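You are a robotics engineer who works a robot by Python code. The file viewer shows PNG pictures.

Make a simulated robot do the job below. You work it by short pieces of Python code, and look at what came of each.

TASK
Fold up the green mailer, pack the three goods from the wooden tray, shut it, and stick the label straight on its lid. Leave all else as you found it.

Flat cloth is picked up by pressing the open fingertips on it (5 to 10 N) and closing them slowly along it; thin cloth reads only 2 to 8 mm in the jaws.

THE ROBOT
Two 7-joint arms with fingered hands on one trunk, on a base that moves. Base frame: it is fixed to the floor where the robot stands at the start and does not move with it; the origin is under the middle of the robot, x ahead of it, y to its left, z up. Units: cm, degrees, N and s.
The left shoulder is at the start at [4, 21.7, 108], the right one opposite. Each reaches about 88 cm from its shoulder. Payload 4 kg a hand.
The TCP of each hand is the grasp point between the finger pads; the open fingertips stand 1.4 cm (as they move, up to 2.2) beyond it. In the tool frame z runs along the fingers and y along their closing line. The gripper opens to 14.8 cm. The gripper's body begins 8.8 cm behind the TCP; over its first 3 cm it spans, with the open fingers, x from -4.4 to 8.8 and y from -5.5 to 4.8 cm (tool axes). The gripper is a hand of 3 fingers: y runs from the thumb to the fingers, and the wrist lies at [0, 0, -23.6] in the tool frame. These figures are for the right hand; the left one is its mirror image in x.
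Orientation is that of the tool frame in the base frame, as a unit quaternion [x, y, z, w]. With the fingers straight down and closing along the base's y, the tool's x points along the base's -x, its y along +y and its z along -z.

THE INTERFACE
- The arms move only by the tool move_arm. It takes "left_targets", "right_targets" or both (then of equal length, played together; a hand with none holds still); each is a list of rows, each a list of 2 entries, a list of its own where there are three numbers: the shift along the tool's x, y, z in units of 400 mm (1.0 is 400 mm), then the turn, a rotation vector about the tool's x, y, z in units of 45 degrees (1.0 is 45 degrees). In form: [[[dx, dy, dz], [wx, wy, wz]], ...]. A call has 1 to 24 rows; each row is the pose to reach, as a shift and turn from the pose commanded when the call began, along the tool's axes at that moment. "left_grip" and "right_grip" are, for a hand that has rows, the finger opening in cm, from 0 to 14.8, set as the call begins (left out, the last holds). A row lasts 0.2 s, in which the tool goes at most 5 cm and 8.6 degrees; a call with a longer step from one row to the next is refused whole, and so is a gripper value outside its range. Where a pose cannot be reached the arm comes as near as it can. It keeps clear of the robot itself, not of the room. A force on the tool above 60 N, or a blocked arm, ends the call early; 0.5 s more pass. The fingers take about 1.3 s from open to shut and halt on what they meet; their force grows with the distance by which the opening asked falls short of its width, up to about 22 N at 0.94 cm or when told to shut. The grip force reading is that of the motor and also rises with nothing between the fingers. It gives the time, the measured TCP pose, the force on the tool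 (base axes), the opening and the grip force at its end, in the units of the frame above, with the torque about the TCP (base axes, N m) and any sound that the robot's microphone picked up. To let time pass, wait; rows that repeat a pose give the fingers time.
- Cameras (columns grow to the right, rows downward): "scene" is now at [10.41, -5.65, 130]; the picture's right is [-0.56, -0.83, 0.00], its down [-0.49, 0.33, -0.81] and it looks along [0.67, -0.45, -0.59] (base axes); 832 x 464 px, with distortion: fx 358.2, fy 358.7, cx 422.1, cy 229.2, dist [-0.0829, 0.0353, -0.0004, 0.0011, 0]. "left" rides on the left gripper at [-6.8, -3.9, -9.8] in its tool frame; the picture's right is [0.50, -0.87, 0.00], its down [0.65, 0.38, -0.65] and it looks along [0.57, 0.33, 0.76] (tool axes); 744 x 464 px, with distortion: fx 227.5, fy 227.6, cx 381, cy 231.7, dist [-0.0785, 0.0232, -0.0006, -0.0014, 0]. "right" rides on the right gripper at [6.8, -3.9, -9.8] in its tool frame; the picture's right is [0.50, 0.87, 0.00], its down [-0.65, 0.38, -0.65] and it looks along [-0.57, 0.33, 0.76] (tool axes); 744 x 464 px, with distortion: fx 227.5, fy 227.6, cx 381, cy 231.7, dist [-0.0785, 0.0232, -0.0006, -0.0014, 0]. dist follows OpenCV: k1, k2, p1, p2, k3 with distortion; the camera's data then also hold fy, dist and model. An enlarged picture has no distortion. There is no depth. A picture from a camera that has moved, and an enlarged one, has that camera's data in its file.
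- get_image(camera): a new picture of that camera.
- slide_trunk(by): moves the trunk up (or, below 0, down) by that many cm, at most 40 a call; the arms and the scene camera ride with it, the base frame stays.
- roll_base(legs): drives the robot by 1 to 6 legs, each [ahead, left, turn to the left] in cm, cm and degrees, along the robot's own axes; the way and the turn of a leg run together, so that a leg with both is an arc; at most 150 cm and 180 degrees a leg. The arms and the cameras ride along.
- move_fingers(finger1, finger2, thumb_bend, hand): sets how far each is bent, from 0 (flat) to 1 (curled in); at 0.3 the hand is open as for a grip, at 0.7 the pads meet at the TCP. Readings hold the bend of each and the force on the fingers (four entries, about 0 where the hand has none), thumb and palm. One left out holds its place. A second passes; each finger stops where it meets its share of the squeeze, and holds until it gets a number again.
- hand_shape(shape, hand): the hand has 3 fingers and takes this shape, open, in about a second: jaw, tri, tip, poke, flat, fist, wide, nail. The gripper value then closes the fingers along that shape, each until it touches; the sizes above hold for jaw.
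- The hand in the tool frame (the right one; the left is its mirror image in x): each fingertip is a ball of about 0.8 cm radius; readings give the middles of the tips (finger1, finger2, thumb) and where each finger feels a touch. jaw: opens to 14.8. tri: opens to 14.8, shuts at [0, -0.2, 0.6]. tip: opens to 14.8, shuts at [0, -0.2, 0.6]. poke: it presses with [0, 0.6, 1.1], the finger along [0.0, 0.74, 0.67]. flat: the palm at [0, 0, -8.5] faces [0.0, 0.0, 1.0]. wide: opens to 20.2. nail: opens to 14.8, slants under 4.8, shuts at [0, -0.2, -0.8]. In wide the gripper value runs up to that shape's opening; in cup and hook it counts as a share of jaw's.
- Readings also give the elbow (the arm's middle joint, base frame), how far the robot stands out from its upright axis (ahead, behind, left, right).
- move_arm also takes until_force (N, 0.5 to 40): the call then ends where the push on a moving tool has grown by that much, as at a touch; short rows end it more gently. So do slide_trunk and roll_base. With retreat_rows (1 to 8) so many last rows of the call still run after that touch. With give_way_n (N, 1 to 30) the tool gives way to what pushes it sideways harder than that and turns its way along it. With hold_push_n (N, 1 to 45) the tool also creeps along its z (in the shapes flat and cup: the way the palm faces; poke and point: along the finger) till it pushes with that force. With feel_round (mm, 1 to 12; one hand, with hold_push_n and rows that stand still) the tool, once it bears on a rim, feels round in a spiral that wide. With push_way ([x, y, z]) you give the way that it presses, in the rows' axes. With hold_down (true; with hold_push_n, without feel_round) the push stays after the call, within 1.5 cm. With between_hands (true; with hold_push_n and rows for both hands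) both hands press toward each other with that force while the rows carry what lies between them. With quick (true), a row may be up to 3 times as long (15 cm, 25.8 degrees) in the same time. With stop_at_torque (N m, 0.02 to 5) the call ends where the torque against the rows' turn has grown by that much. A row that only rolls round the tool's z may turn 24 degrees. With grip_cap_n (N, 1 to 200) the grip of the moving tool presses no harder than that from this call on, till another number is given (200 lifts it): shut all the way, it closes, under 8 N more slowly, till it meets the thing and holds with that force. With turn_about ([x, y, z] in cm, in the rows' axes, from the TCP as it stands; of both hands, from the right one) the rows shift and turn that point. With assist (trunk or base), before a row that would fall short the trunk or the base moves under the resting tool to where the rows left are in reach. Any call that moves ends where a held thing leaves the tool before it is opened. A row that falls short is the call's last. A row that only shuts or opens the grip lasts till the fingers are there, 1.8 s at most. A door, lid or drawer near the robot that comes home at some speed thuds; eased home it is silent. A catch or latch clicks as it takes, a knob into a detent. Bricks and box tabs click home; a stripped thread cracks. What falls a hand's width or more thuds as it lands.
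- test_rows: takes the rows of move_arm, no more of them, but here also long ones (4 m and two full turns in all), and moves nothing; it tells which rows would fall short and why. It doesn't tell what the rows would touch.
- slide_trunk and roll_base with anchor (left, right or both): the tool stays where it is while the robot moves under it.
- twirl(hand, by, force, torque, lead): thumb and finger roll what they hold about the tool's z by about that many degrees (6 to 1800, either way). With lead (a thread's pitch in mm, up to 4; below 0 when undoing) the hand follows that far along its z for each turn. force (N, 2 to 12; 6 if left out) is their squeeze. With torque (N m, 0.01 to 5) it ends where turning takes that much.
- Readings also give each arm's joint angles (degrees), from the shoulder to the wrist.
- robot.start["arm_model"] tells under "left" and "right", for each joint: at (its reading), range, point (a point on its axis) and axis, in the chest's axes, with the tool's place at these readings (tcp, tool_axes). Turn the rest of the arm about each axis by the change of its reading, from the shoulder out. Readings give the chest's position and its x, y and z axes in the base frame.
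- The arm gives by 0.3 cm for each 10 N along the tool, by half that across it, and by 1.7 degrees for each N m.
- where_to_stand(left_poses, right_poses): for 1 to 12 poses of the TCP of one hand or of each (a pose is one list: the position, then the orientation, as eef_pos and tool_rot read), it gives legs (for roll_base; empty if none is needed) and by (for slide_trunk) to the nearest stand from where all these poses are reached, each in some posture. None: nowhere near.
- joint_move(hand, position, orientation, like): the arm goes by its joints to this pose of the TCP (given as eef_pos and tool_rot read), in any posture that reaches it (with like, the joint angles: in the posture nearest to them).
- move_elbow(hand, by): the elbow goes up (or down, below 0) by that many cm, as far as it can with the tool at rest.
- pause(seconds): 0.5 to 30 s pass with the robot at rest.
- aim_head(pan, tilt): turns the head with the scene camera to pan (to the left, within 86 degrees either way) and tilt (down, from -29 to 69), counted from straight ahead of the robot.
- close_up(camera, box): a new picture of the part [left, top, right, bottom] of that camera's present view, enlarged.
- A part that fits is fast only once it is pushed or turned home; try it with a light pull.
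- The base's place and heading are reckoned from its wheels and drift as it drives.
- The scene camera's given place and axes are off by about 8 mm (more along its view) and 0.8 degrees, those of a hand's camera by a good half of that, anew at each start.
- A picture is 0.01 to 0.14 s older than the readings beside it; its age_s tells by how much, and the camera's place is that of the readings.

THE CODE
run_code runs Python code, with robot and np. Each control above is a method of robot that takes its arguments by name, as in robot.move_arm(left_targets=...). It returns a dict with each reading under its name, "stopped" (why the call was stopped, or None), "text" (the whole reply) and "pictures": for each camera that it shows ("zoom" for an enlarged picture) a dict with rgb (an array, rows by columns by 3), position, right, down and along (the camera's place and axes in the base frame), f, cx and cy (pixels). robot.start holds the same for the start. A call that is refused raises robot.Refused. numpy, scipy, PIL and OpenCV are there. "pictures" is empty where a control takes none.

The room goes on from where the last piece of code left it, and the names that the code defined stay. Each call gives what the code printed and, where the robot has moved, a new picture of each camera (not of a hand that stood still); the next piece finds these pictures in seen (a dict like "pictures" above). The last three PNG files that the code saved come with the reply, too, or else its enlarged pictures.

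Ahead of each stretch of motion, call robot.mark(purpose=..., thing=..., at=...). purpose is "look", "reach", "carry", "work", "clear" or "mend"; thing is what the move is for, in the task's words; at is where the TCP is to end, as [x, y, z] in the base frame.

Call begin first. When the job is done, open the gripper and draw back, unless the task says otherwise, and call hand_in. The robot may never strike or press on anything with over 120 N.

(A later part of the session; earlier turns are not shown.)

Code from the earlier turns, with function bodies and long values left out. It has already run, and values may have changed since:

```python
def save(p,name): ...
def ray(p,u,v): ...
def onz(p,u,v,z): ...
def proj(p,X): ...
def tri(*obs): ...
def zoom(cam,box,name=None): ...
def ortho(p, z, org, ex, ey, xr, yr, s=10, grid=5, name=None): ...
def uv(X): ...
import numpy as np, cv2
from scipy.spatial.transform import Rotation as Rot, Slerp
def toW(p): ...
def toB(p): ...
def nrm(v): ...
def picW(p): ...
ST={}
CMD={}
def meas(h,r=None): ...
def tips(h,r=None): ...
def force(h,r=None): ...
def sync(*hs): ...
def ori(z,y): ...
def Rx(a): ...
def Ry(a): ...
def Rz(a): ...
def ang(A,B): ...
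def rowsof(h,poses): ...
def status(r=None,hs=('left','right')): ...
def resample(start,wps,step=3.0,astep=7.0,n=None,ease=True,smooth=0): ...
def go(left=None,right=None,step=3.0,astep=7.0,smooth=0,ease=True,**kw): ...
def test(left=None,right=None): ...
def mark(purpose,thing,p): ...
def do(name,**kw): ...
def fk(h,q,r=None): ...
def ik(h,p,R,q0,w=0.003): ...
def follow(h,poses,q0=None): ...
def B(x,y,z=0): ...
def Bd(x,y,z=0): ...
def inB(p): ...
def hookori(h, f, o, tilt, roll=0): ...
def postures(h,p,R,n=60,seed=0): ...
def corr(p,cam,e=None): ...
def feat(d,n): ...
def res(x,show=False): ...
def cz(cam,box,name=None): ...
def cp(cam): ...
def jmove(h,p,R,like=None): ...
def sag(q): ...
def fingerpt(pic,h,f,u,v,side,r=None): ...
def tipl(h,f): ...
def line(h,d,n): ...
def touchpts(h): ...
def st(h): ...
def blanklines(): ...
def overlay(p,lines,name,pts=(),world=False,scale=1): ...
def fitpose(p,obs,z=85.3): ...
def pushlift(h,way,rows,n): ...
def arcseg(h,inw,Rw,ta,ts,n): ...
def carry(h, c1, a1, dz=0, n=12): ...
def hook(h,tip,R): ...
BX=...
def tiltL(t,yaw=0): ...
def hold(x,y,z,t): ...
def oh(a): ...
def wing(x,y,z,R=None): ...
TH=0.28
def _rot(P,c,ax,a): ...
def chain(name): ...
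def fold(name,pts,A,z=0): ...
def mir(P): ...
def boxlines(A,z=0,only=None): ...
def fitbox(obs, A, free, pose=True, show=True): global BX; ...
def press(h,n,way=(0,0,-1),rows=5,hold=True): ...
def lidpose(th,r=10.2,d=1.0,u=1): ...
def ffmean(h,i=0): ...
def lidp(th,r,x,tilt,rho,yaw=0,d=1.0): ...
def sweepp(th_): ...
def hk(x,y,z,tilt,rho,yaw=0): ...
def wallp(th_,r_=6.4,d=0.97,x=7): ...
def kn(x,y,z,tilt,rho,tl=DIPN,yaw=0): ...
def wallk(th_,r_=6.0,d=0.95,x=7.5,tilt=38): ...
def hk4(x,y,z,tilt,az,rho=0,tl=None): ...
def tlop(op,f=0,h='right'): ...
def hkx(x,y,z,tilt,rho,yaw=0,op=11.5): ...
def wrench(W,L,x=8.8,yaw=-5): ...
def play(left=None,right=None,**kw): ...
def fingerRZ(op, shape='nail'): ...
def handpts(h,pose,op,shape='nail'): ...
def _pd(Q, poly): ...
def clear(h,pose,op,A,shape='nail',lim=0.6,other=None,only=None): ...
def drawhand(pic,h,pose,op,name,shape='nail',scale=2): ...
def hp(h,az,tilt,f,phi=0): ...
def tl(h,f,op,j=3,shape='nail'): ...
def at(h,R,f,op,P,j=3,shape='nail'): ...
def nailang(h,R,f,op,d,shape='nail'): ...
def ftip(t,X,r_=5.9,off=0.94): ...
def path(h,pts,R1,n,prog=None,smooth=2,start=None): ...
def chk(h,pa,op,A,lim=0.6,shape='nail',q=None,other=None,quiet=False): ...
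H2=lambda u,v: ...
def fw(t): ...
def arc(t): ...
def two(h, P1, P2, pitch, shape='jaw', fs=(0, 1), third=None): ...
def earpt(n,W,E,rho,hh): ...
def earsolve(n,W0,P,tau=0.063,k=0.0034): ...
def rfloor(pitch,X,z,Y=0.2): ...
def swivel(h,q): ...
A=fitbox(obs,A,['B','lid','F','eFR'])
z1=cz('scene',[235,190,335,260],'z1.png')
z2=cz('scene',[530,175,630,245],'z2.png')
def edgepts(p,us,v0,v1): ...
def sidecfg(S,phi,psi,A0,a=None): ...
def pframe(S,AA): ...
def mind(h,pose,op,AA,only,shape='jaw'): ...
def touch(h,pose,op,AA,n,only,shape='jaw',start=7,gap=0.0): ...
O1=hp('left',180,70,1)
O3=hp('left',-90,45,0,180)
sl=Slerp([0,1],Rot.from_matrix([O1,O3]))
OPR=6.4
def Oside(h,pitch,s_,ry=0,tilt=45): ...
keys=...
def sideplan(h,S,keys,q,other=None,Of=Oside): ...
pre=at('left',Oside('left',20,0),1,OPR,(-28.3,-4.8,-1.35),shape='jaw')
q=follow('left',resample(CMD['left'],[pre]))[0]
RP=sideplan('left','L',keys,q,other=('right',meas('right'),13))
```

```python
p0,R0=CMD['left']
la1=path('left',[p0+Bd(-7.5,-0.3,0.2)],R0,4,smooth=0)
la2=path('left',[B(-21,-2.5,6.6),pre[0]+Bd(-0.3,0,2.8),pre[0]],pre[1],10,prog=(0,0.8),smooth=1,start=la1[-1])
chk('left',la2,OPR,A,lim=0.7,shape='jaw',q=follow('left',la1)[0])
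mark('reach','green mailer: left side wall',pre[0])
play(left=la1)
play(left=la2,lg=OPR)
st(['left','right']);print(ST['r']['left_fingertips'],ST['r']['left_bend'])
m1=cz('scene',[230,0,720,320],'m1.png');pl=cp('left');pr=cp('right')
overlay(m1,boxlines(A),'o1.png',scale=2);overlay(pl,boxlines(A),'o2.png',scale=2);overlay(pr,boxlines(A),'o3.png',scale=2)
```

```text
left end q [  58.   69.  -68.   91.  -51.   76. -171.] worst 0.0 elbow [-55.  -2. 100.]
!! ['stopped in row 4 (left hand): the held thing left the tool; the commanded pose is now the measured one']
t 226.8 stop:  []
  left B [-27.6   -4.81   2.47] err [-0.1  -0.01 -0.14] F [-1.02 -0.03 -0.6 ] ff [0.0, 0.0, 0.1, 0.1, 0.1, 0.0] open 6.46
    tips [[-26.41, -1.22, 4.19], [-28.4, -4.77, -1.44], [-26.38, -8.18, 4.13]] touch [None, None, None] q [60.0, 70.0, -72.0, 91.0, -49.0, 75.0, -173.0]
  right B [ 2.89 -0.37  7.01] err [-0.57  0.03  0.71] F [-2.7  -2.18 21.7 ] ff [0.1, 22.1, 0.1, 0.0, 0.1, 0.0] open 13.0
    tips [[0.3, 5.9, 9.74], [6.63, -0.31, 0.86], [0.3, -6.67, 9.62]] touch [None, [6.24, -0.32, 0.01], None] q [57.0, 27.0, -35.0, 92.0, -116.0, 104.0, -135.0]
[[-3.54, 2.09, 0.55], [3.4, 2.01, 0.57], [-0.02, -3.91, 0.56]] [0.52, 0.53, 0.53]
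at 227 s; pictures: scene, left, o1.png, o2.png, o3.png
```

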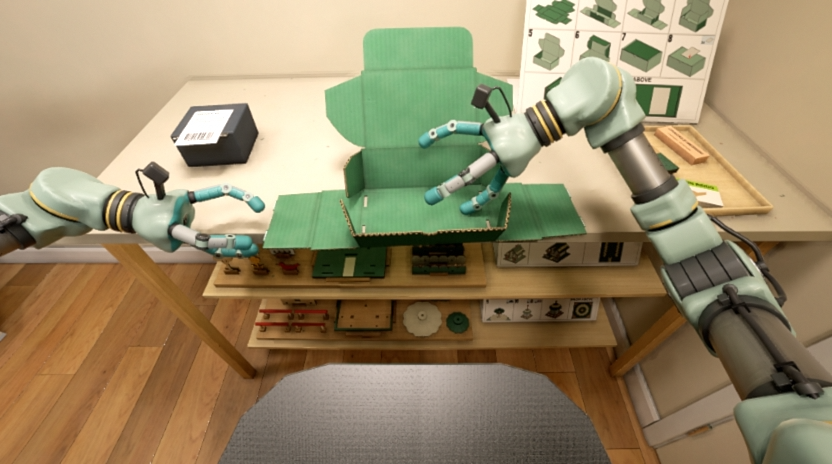

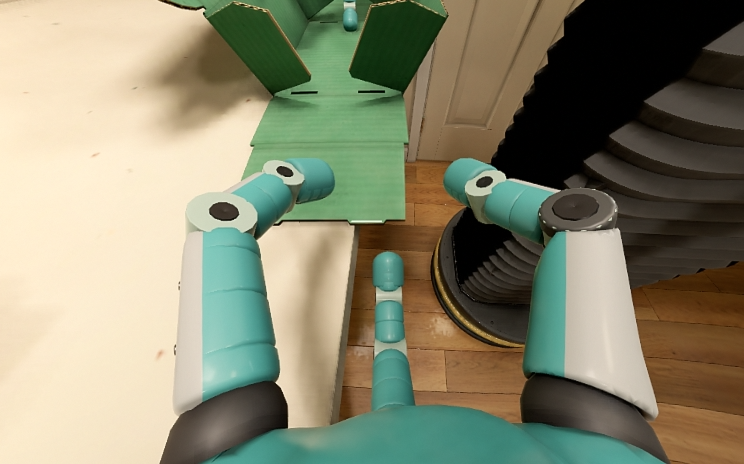

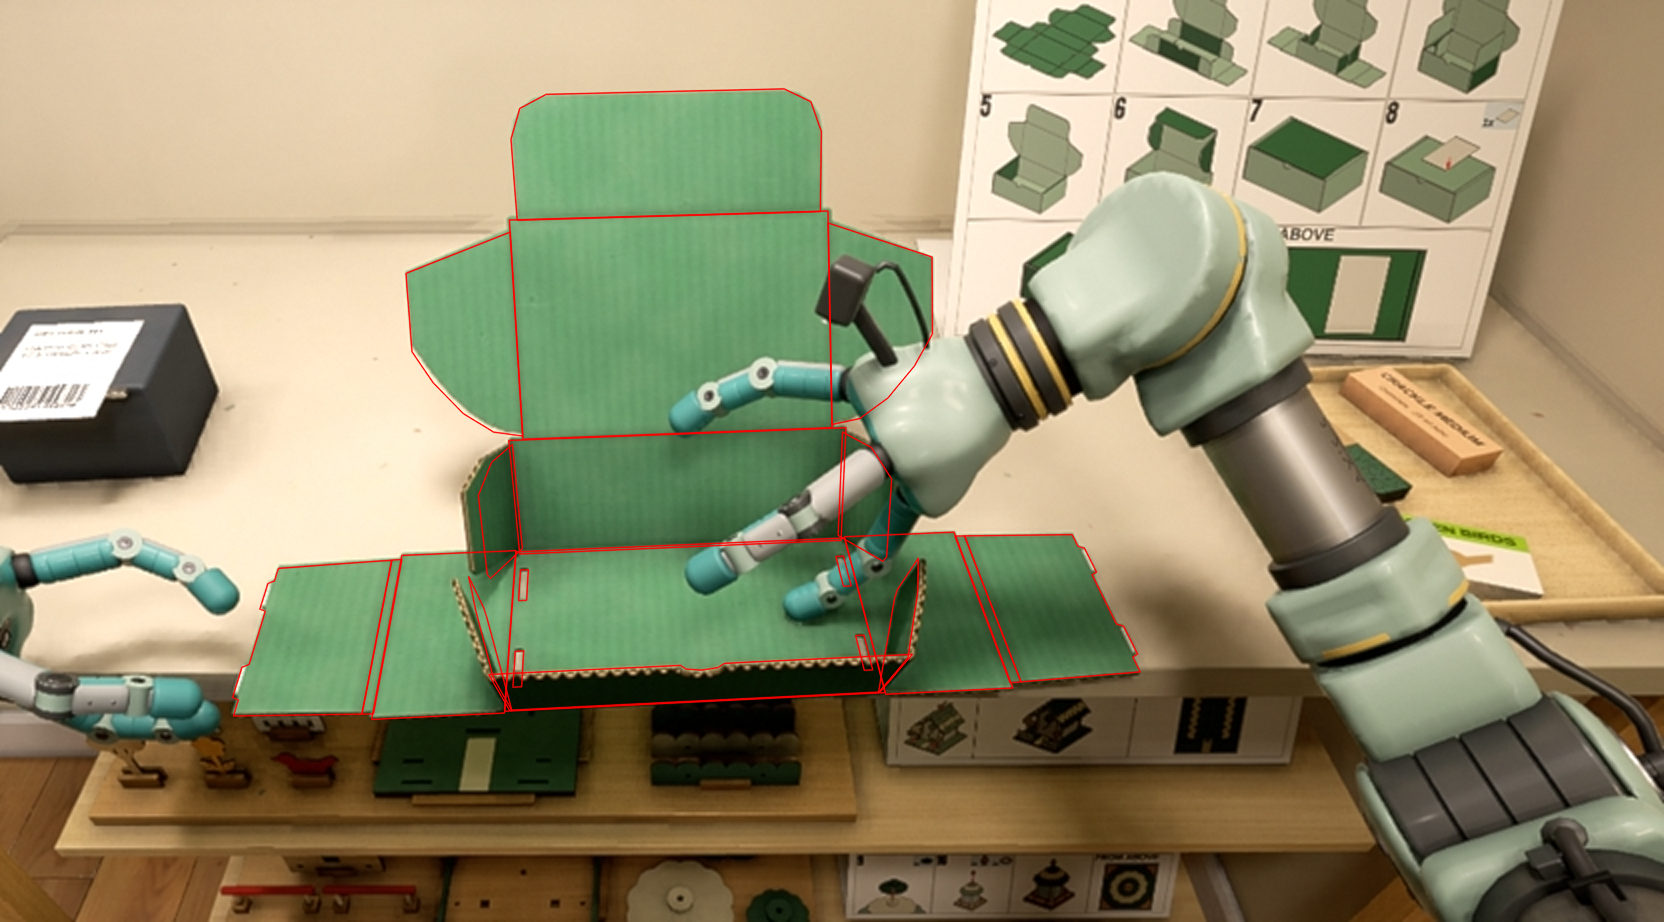

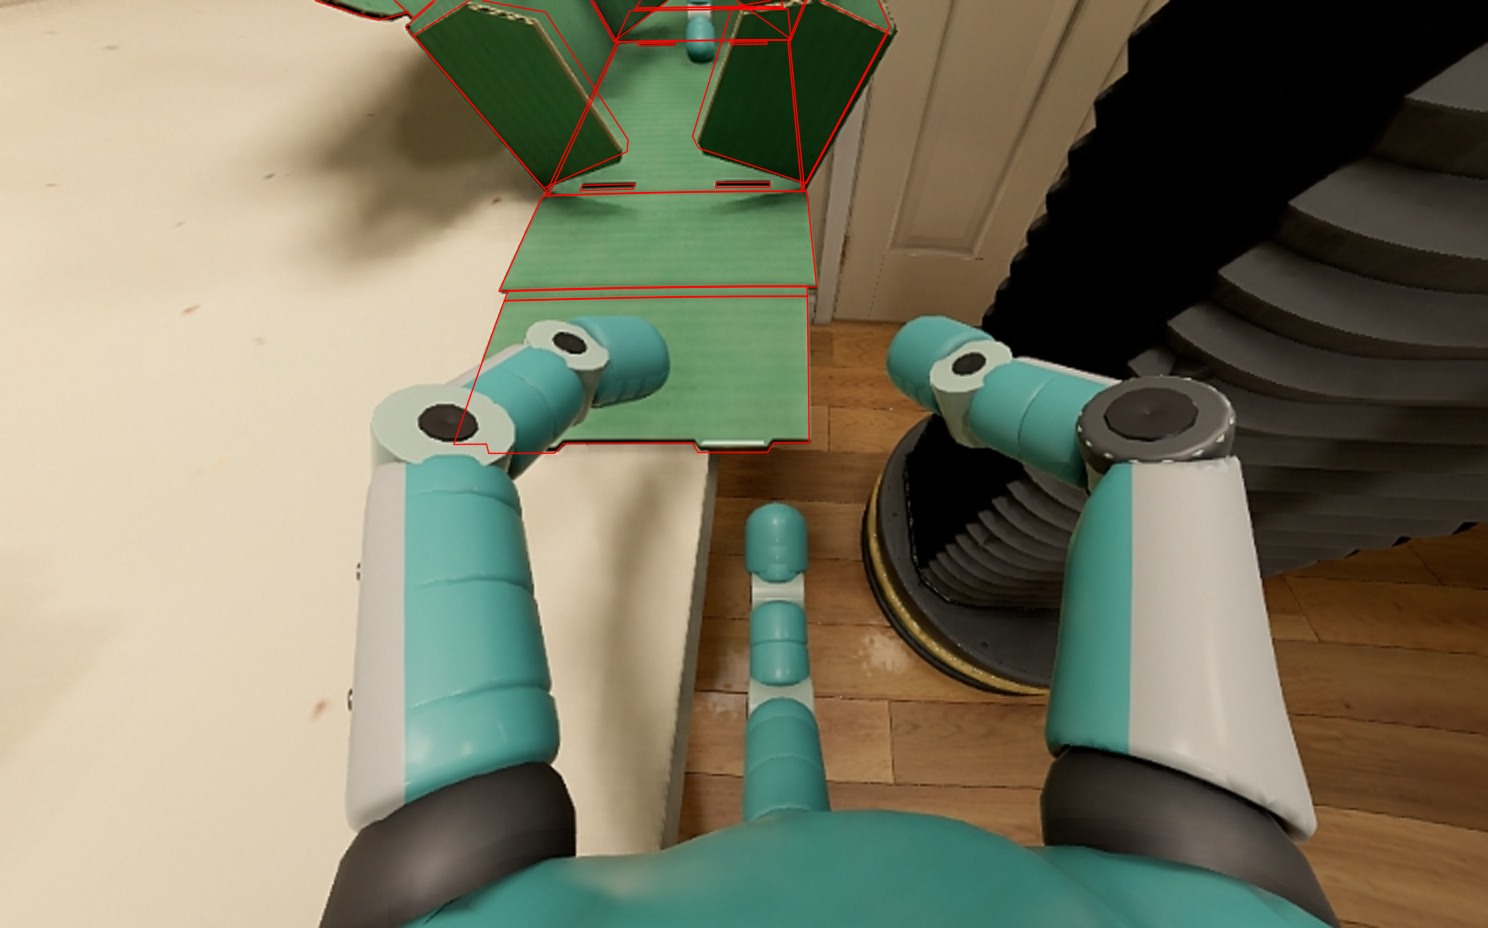

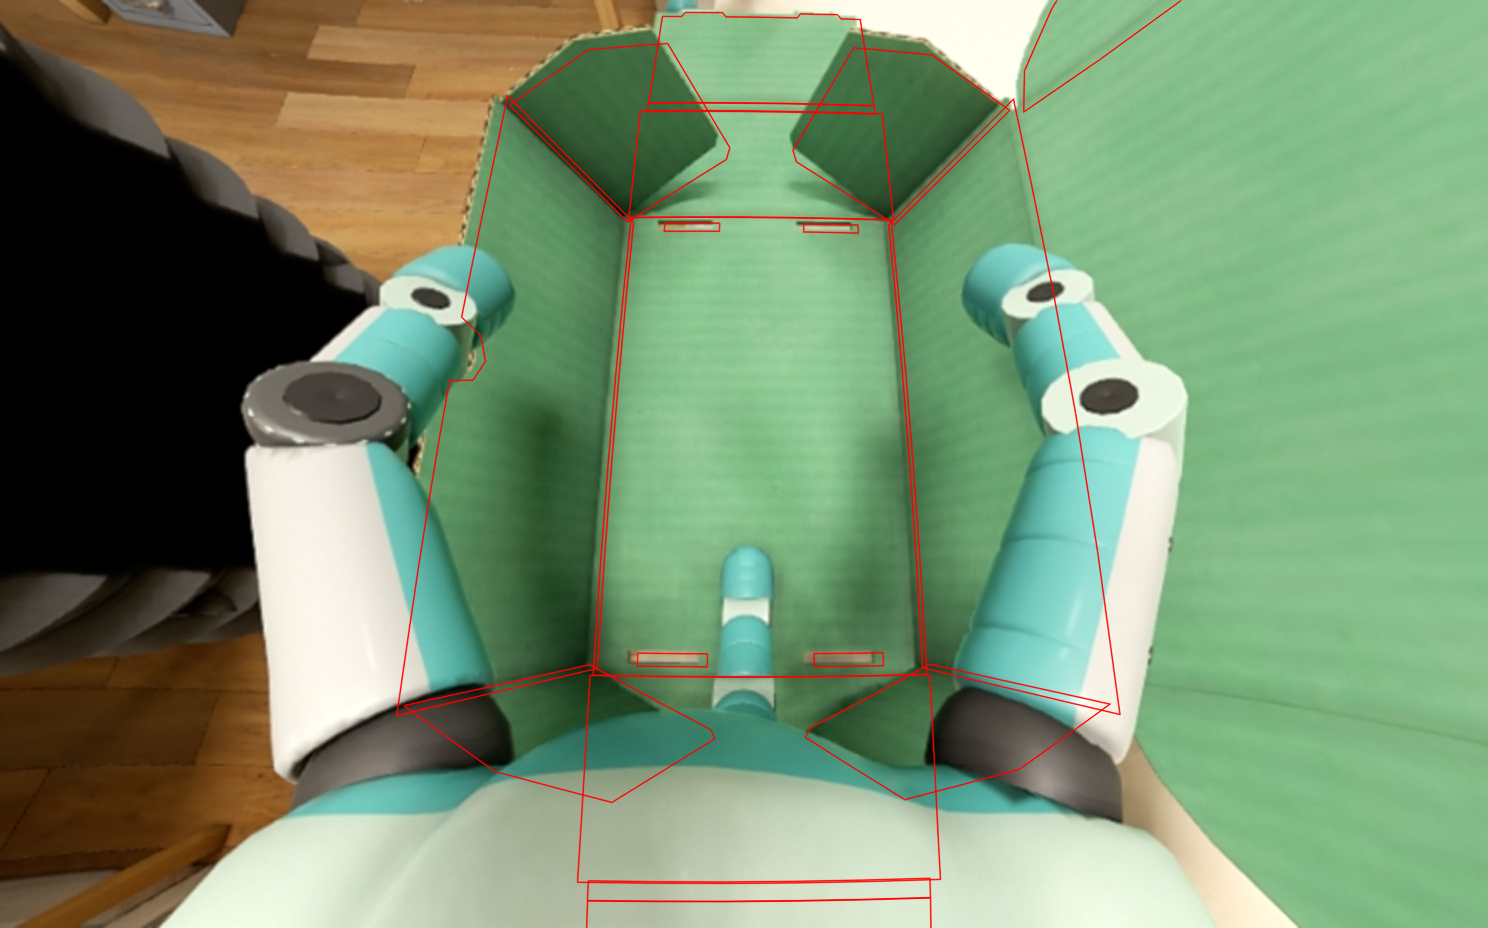

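```python
sync('left');A.update(eBL=68,eFL=68,B=65,F=64)
ins=(RP[0][0]+Bd(0,0,-0.3),RP[0][1])
la=resample(CMD['left'],[ins],n=2,ease=False)+resample(ins,RP[1:8],step=2.0,astep=6,smooth=0)
print(len(la))
mark('work','green mailer: left side wall',RP[7][0])
play(left=la)
st(['left','right'])
A=sidecfg('L',85,10,A)
m1=cz('scene',[230,0,720,320],'m1.png');pl=cp('left');pr=cp('right')
overlay(m1,boxlines(A),'o1.png',scale=2);overlay(pl,boxlines(A),'o2.png',scale=2);overlay(pr,boxlines(A),'o3.png',scale=2)
```

```text
14
t 230.2 stop:  []
  left B [-13.18  -0.11  15.12] err [-0.22 -0.11  0.06] F [-0.71  0.63  1.2 ] ff [0.0, 1.0, 0.1, 0.0, 0.0, 0.1] open 6.41
    tips [[-12.71, 3.47, 17.16], [-12.46, -0.1, 11.37], [-12.75, -3.48, 17.13]] touch [None, [-11.48, -0.06, 11.32], None] q [60.0, 53.0, -61.0, 94.0, -34.0, 60.0, -161.0]
  right B [ 2.85 -0.36  7.01] err [-0.61  0.03  0.71] F [-3.24 -2.4  22.4 ] ff [0.0, 22.3, 0.0, 0.0, 0.0, 0.0] open 12.92
    tips [[0.27, 5.91, 9.73], [6.58, -0.31, 0.85], [0.26, -6.65, 9.64]] touch [None, [6.24, -0.35, -0.06], None] q [57.0, 27.0, -35.0, 92.0, -116.0, 104.0, -135.0]
at 230 s; pictures: scene, left, o1.png, o2.png, o3.png
```

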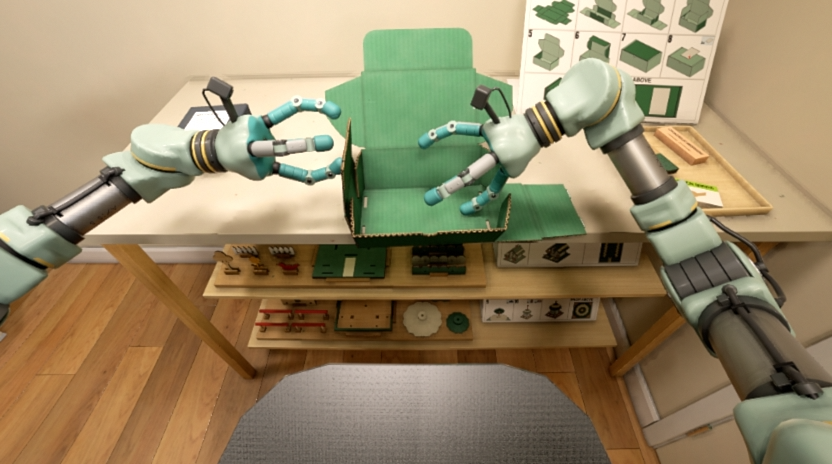

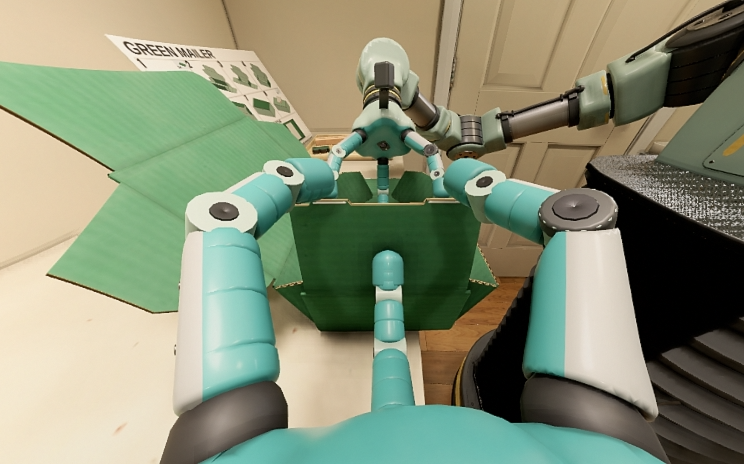

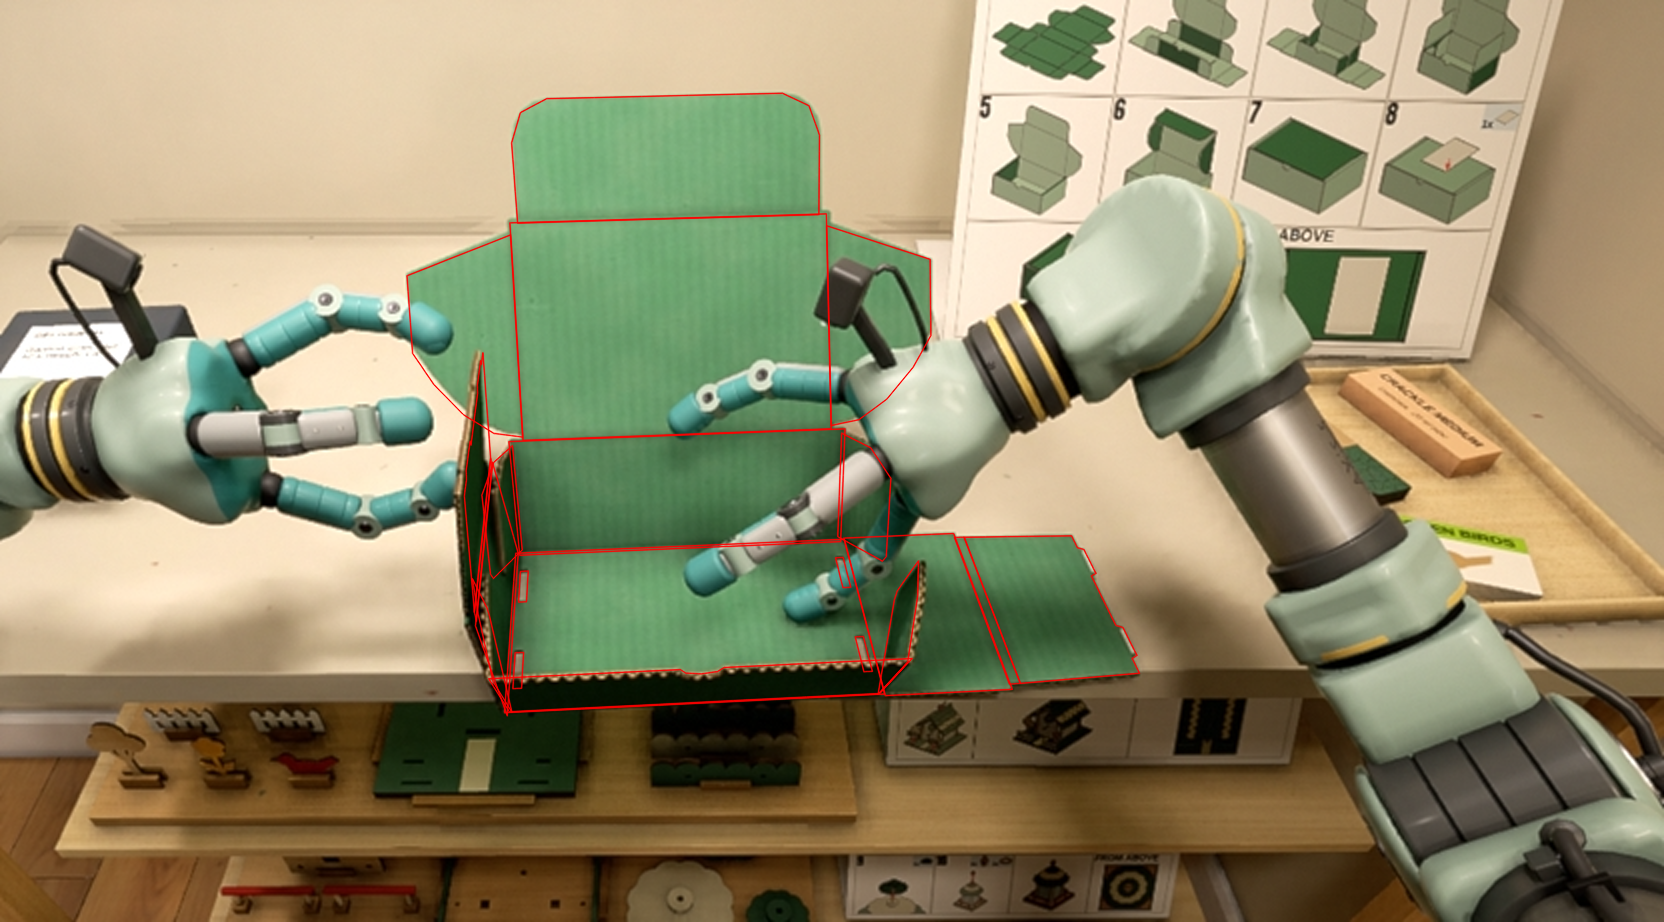

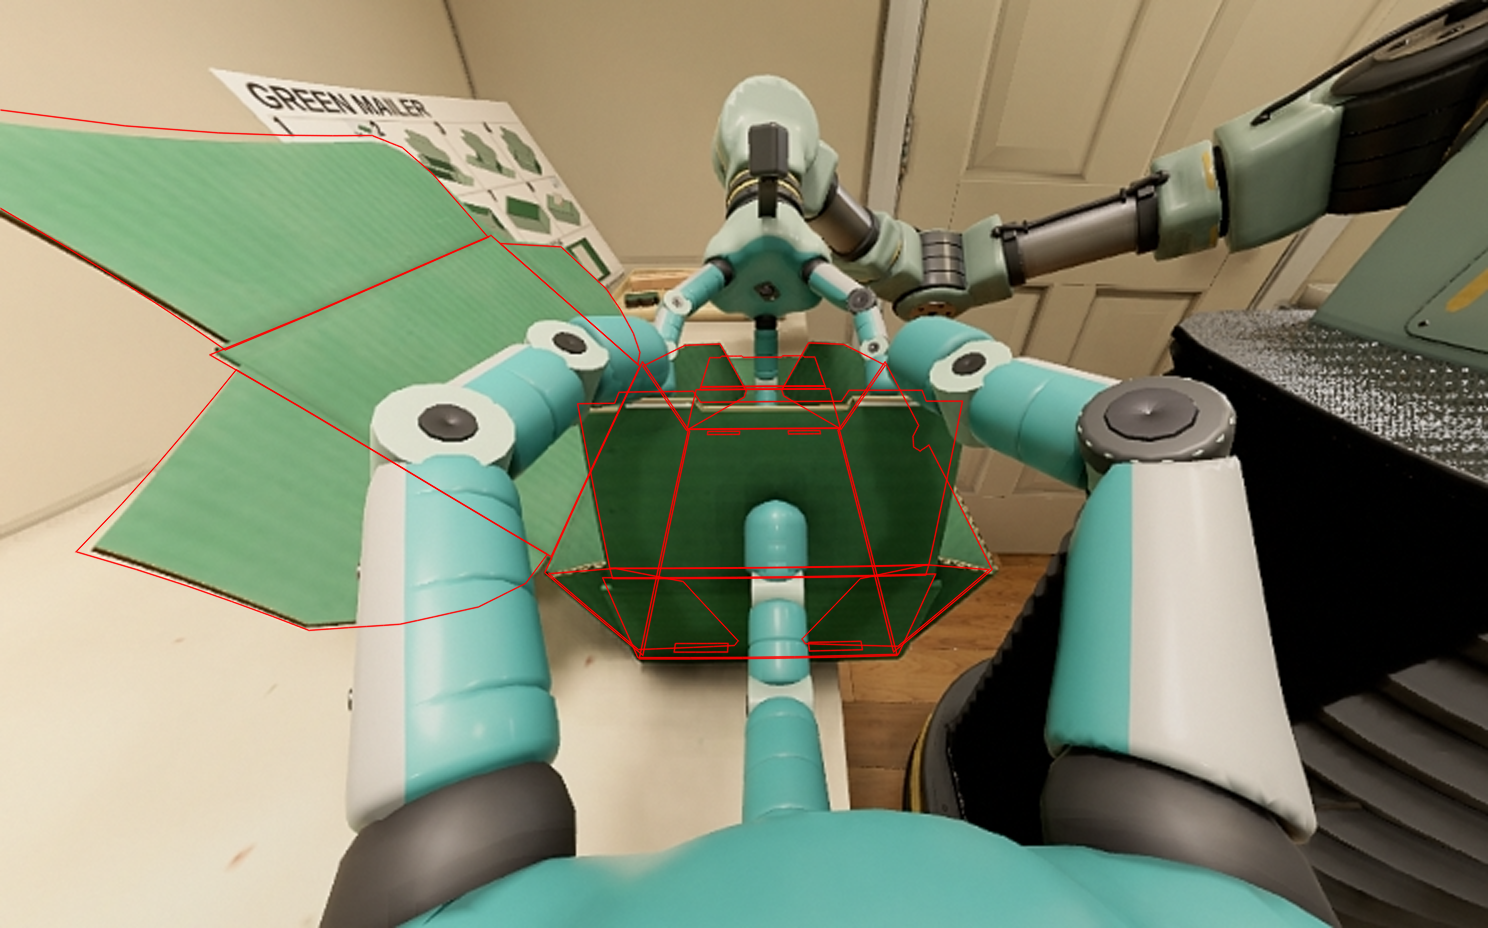

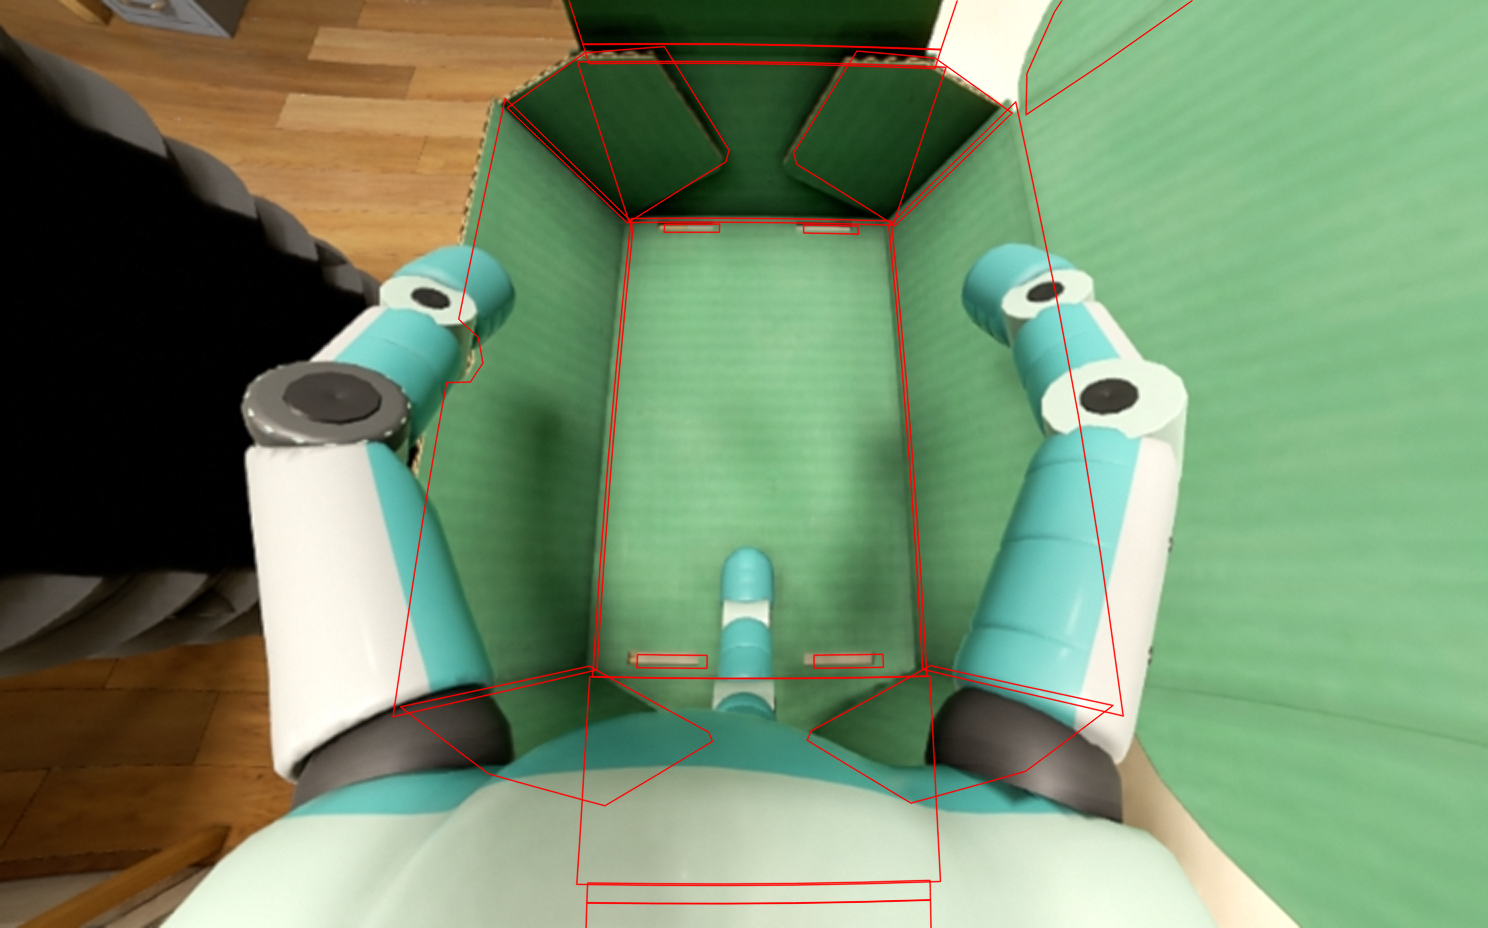

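```python
la=resample(CMD['left'],RP[8:18],step=1.6,astep=6.5,smooth=0)
print(len(la))
play(left=la)
st(['left','right'])
A=sidecfg('L',98,42,A)
m1=cz('scene',[230,0,720,320],'m1.png');pl=cp('left');pr=cp('right')
overlay(m1,boxlines(A),'o1.png',scale=2);overlay(pl,boxlines(A),'o2.png',scale=2);overlay(pr,boxlines(A),'o3.png',scale=2)
```

```text
17
t 234.1 stop:  []
  left B [-10.38   1.36  12.82] err [-0.05 -0.03  0.13] F [-1.91 -1.71  2.2 ] ff [0.0, 0.1, 0.0, 0.0, 2.7, 0.0] open 6.4
    tips [[-10.78, 4.65, 15.31], [-13.44, 0.39, 10.44], [-6.72, 0.28, 11.7]] touch [None, None, [-6.59, 0.52, 10.61]] q [120.0, 30.0, -112.0, 128.0, -146.0, 86.0, -32.0]
  right B [ 2.88 -0.38  7.01] err [-0.59  0.02  0.71] F [-3.14 -2.41 22.4 ] ff [0.1, 22.2, 0.0, 0.1, 0.0, 0.1] open 12.92
    tips [[0.3, 5.89, 9.75], [6.59, -0.32, 0.84], [0.3, -6.67, 9.64]] touch [None, [6.19, -0.49, -0.08], None] q [57.0, 27.0, -35.0, 92.0, -116.0, 104.0, -135.0]
at 234 s; pictures: scene, left, o1.png, o2.png, o3.png
```

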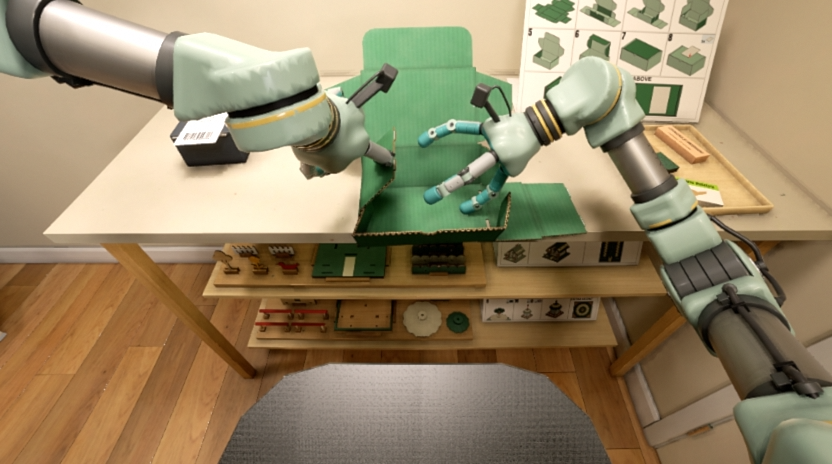

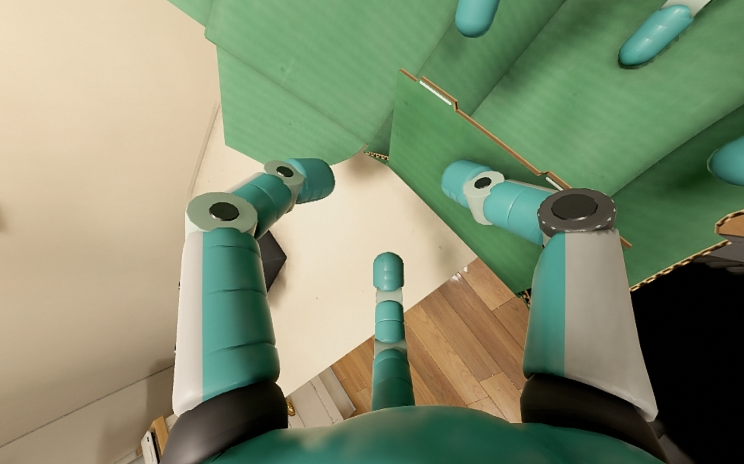

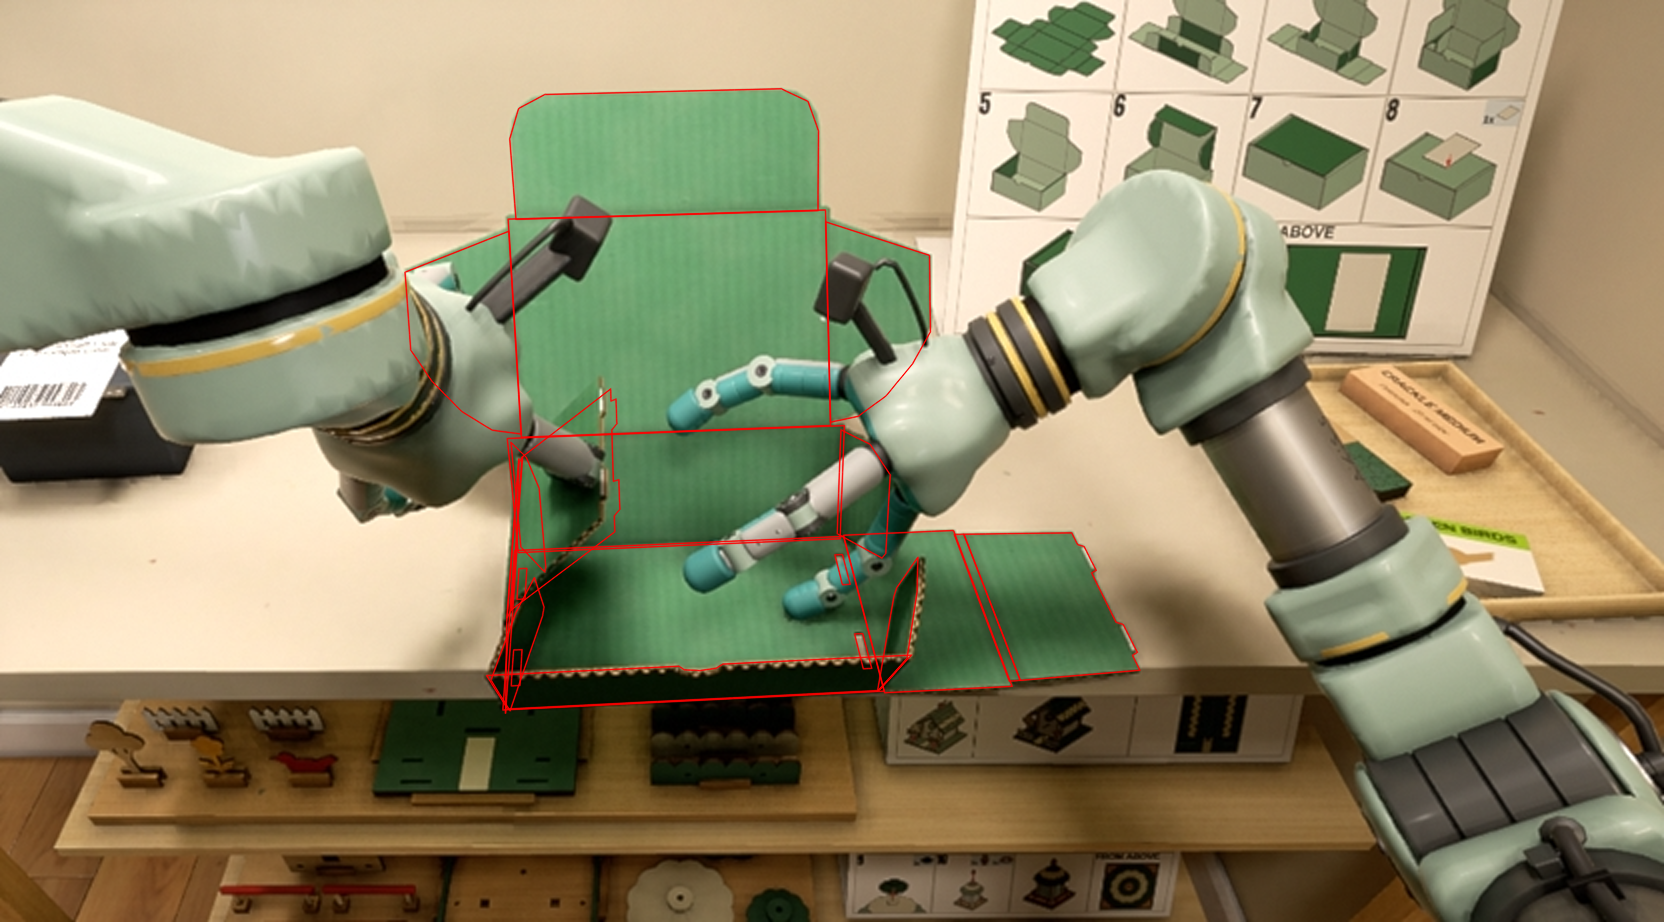

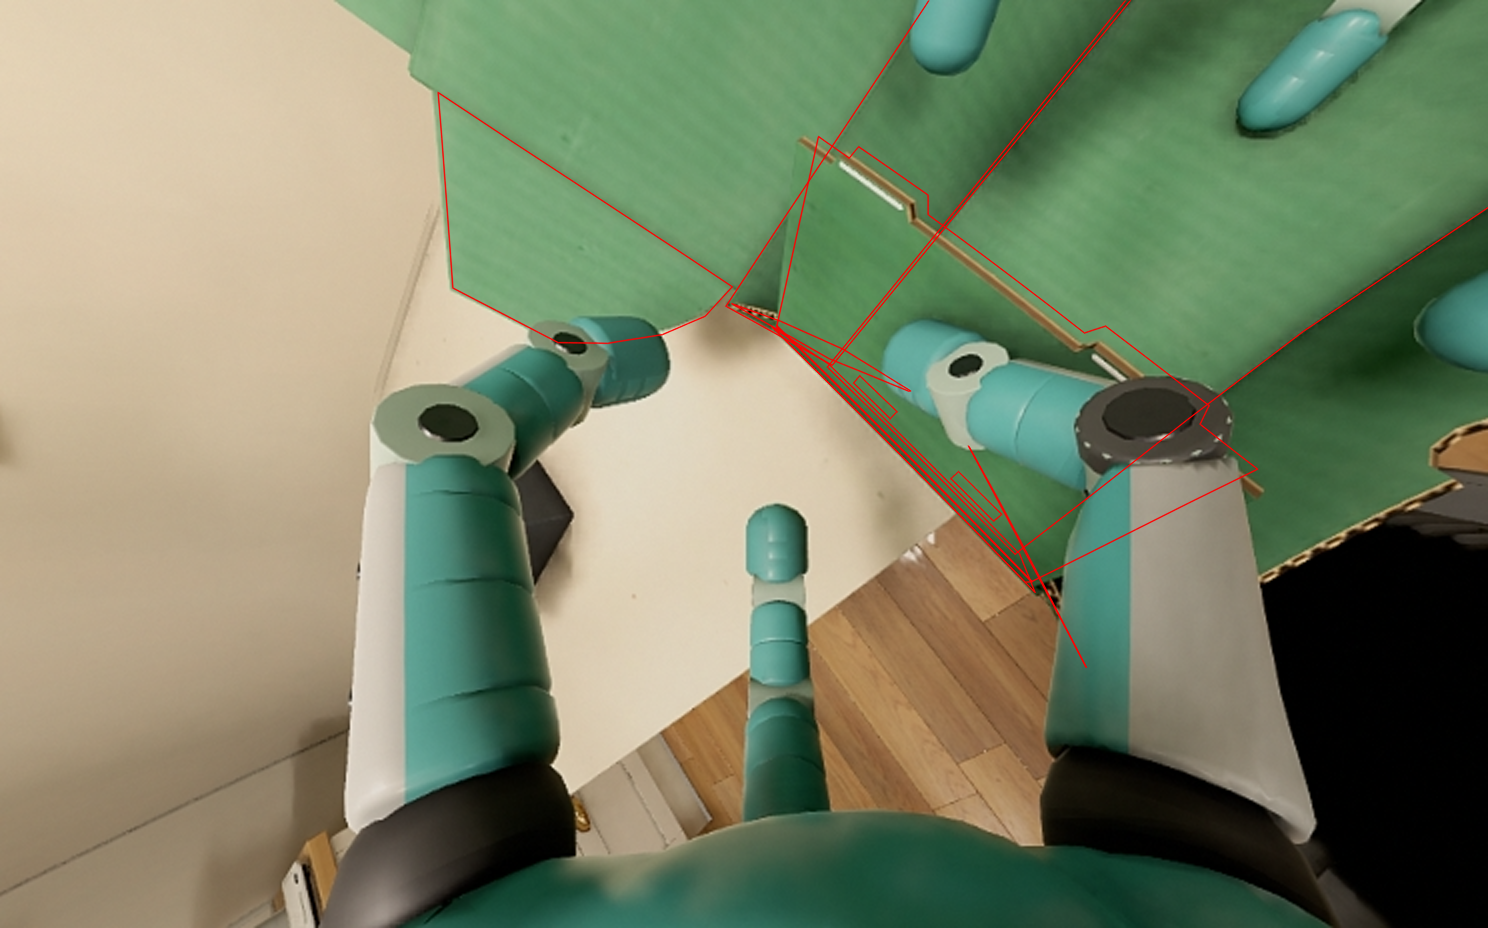

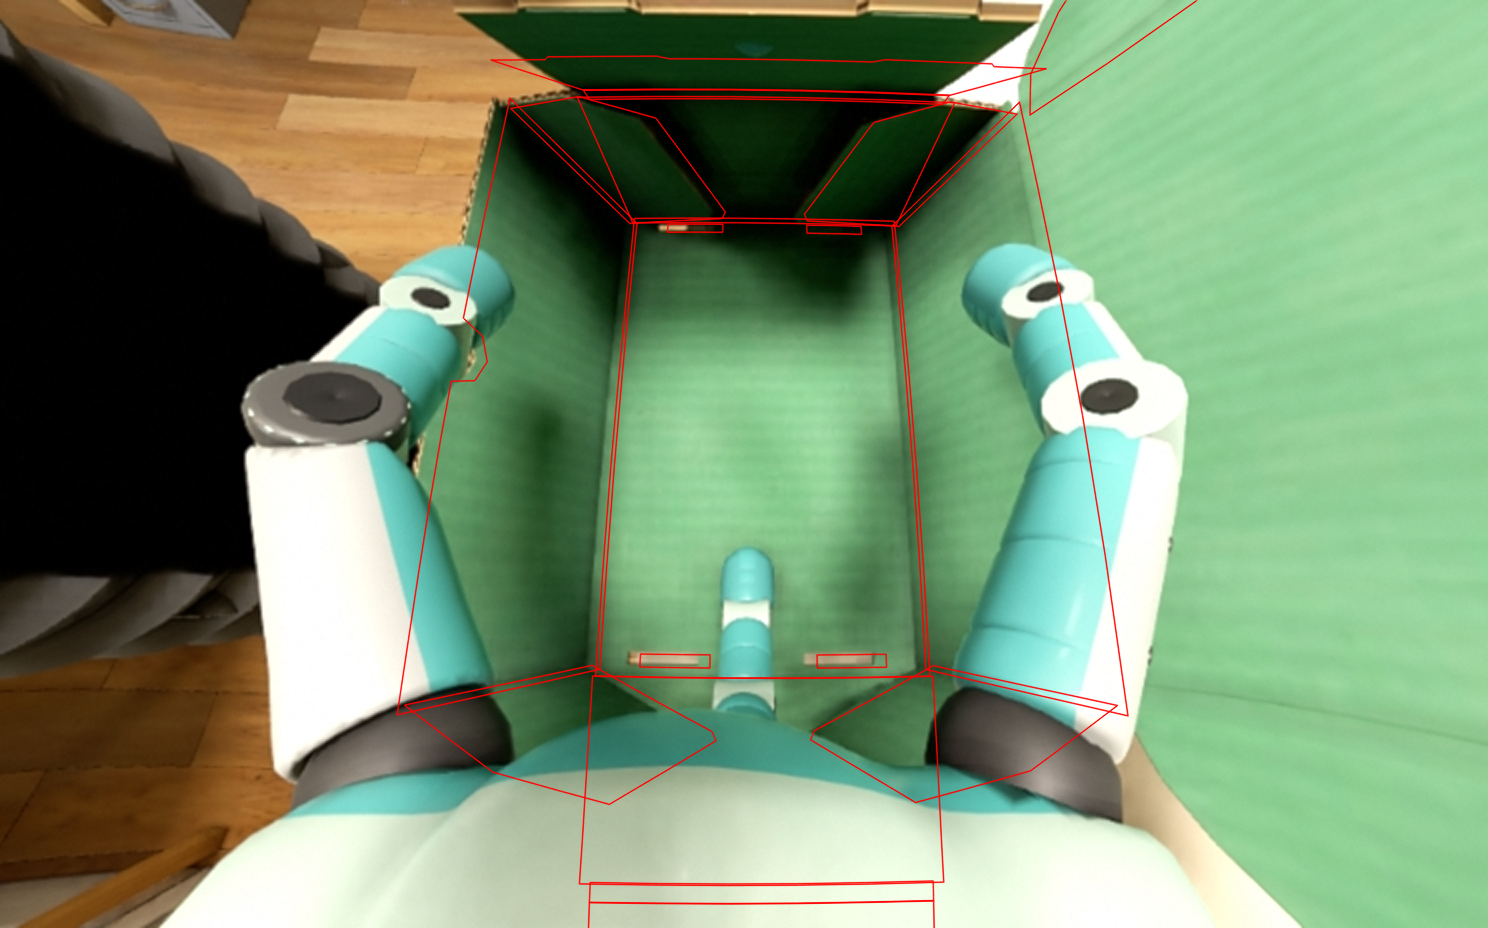

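```python
la=resample(CMD['left'],RP[18:23],step=0.8,astep=4,smooth=0)
print(len(la))
play(left=la,until_force=9)
st(['left','right'])
A=sidecfg('L',90,118,A)
m1=cz('scene',[230,0,720,320],'m1.png');pl=cp('left');pr=cp('right')
overlay(m1,boxlines(A),'o1.png',scale=2);overlay(pl,boxlines(A),'o2.png',scale=2);overlay(pr,boxlines(A),'o3.png',scale=2)
```

```text
8
!! ["stopped in row 7 (left hand): the force on the tool changed by as much as was asked; the commanded pose now lies on the row's line, as far along as the tool got"]
t 236.6 stop: stopped in row 7 (left hand): the force on the tool changed by as much as was asked; the c []
  left B [-8.96  1.35  9.86] err [0. 0. 0.] F [-1.3   1.33  4.5 ] ff [0.1, 0.1, 0.1, 0.1, 3.8, 0.0] open 6.75
    tips [[-9.41, 4.63, 12.36], [-11.99, 0.38, 7.44], [-4.87, 0.22, 8.48]] touch [None, None, [-4.66, 0.53, 7.55]] q [116.0, 27.0, -113.0, 128.0, -152.0, 88.0, -27.0]
  right B [ 2.94 -0.33  7.  ] err [-0.53  0.07  0.7 ] F [-3.44 -1.15 21.9 ] ff [0.0, 21.5, 0.0, 0.0, 0.0, 0.0] open 12.96
    tips [[0.34, 5.94, 9.73], [6.57, -0.38, 0.88], [0.36, -6.63, 9.62]] touch [None, [6.21, -0.44, -0.12], None] q [57.0, 27.0, -35.0, 92.0, -116.0, 104.0, -135.0]
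at 237 s; pictures: scene, left, o1.png, o2.png, o3.png
```

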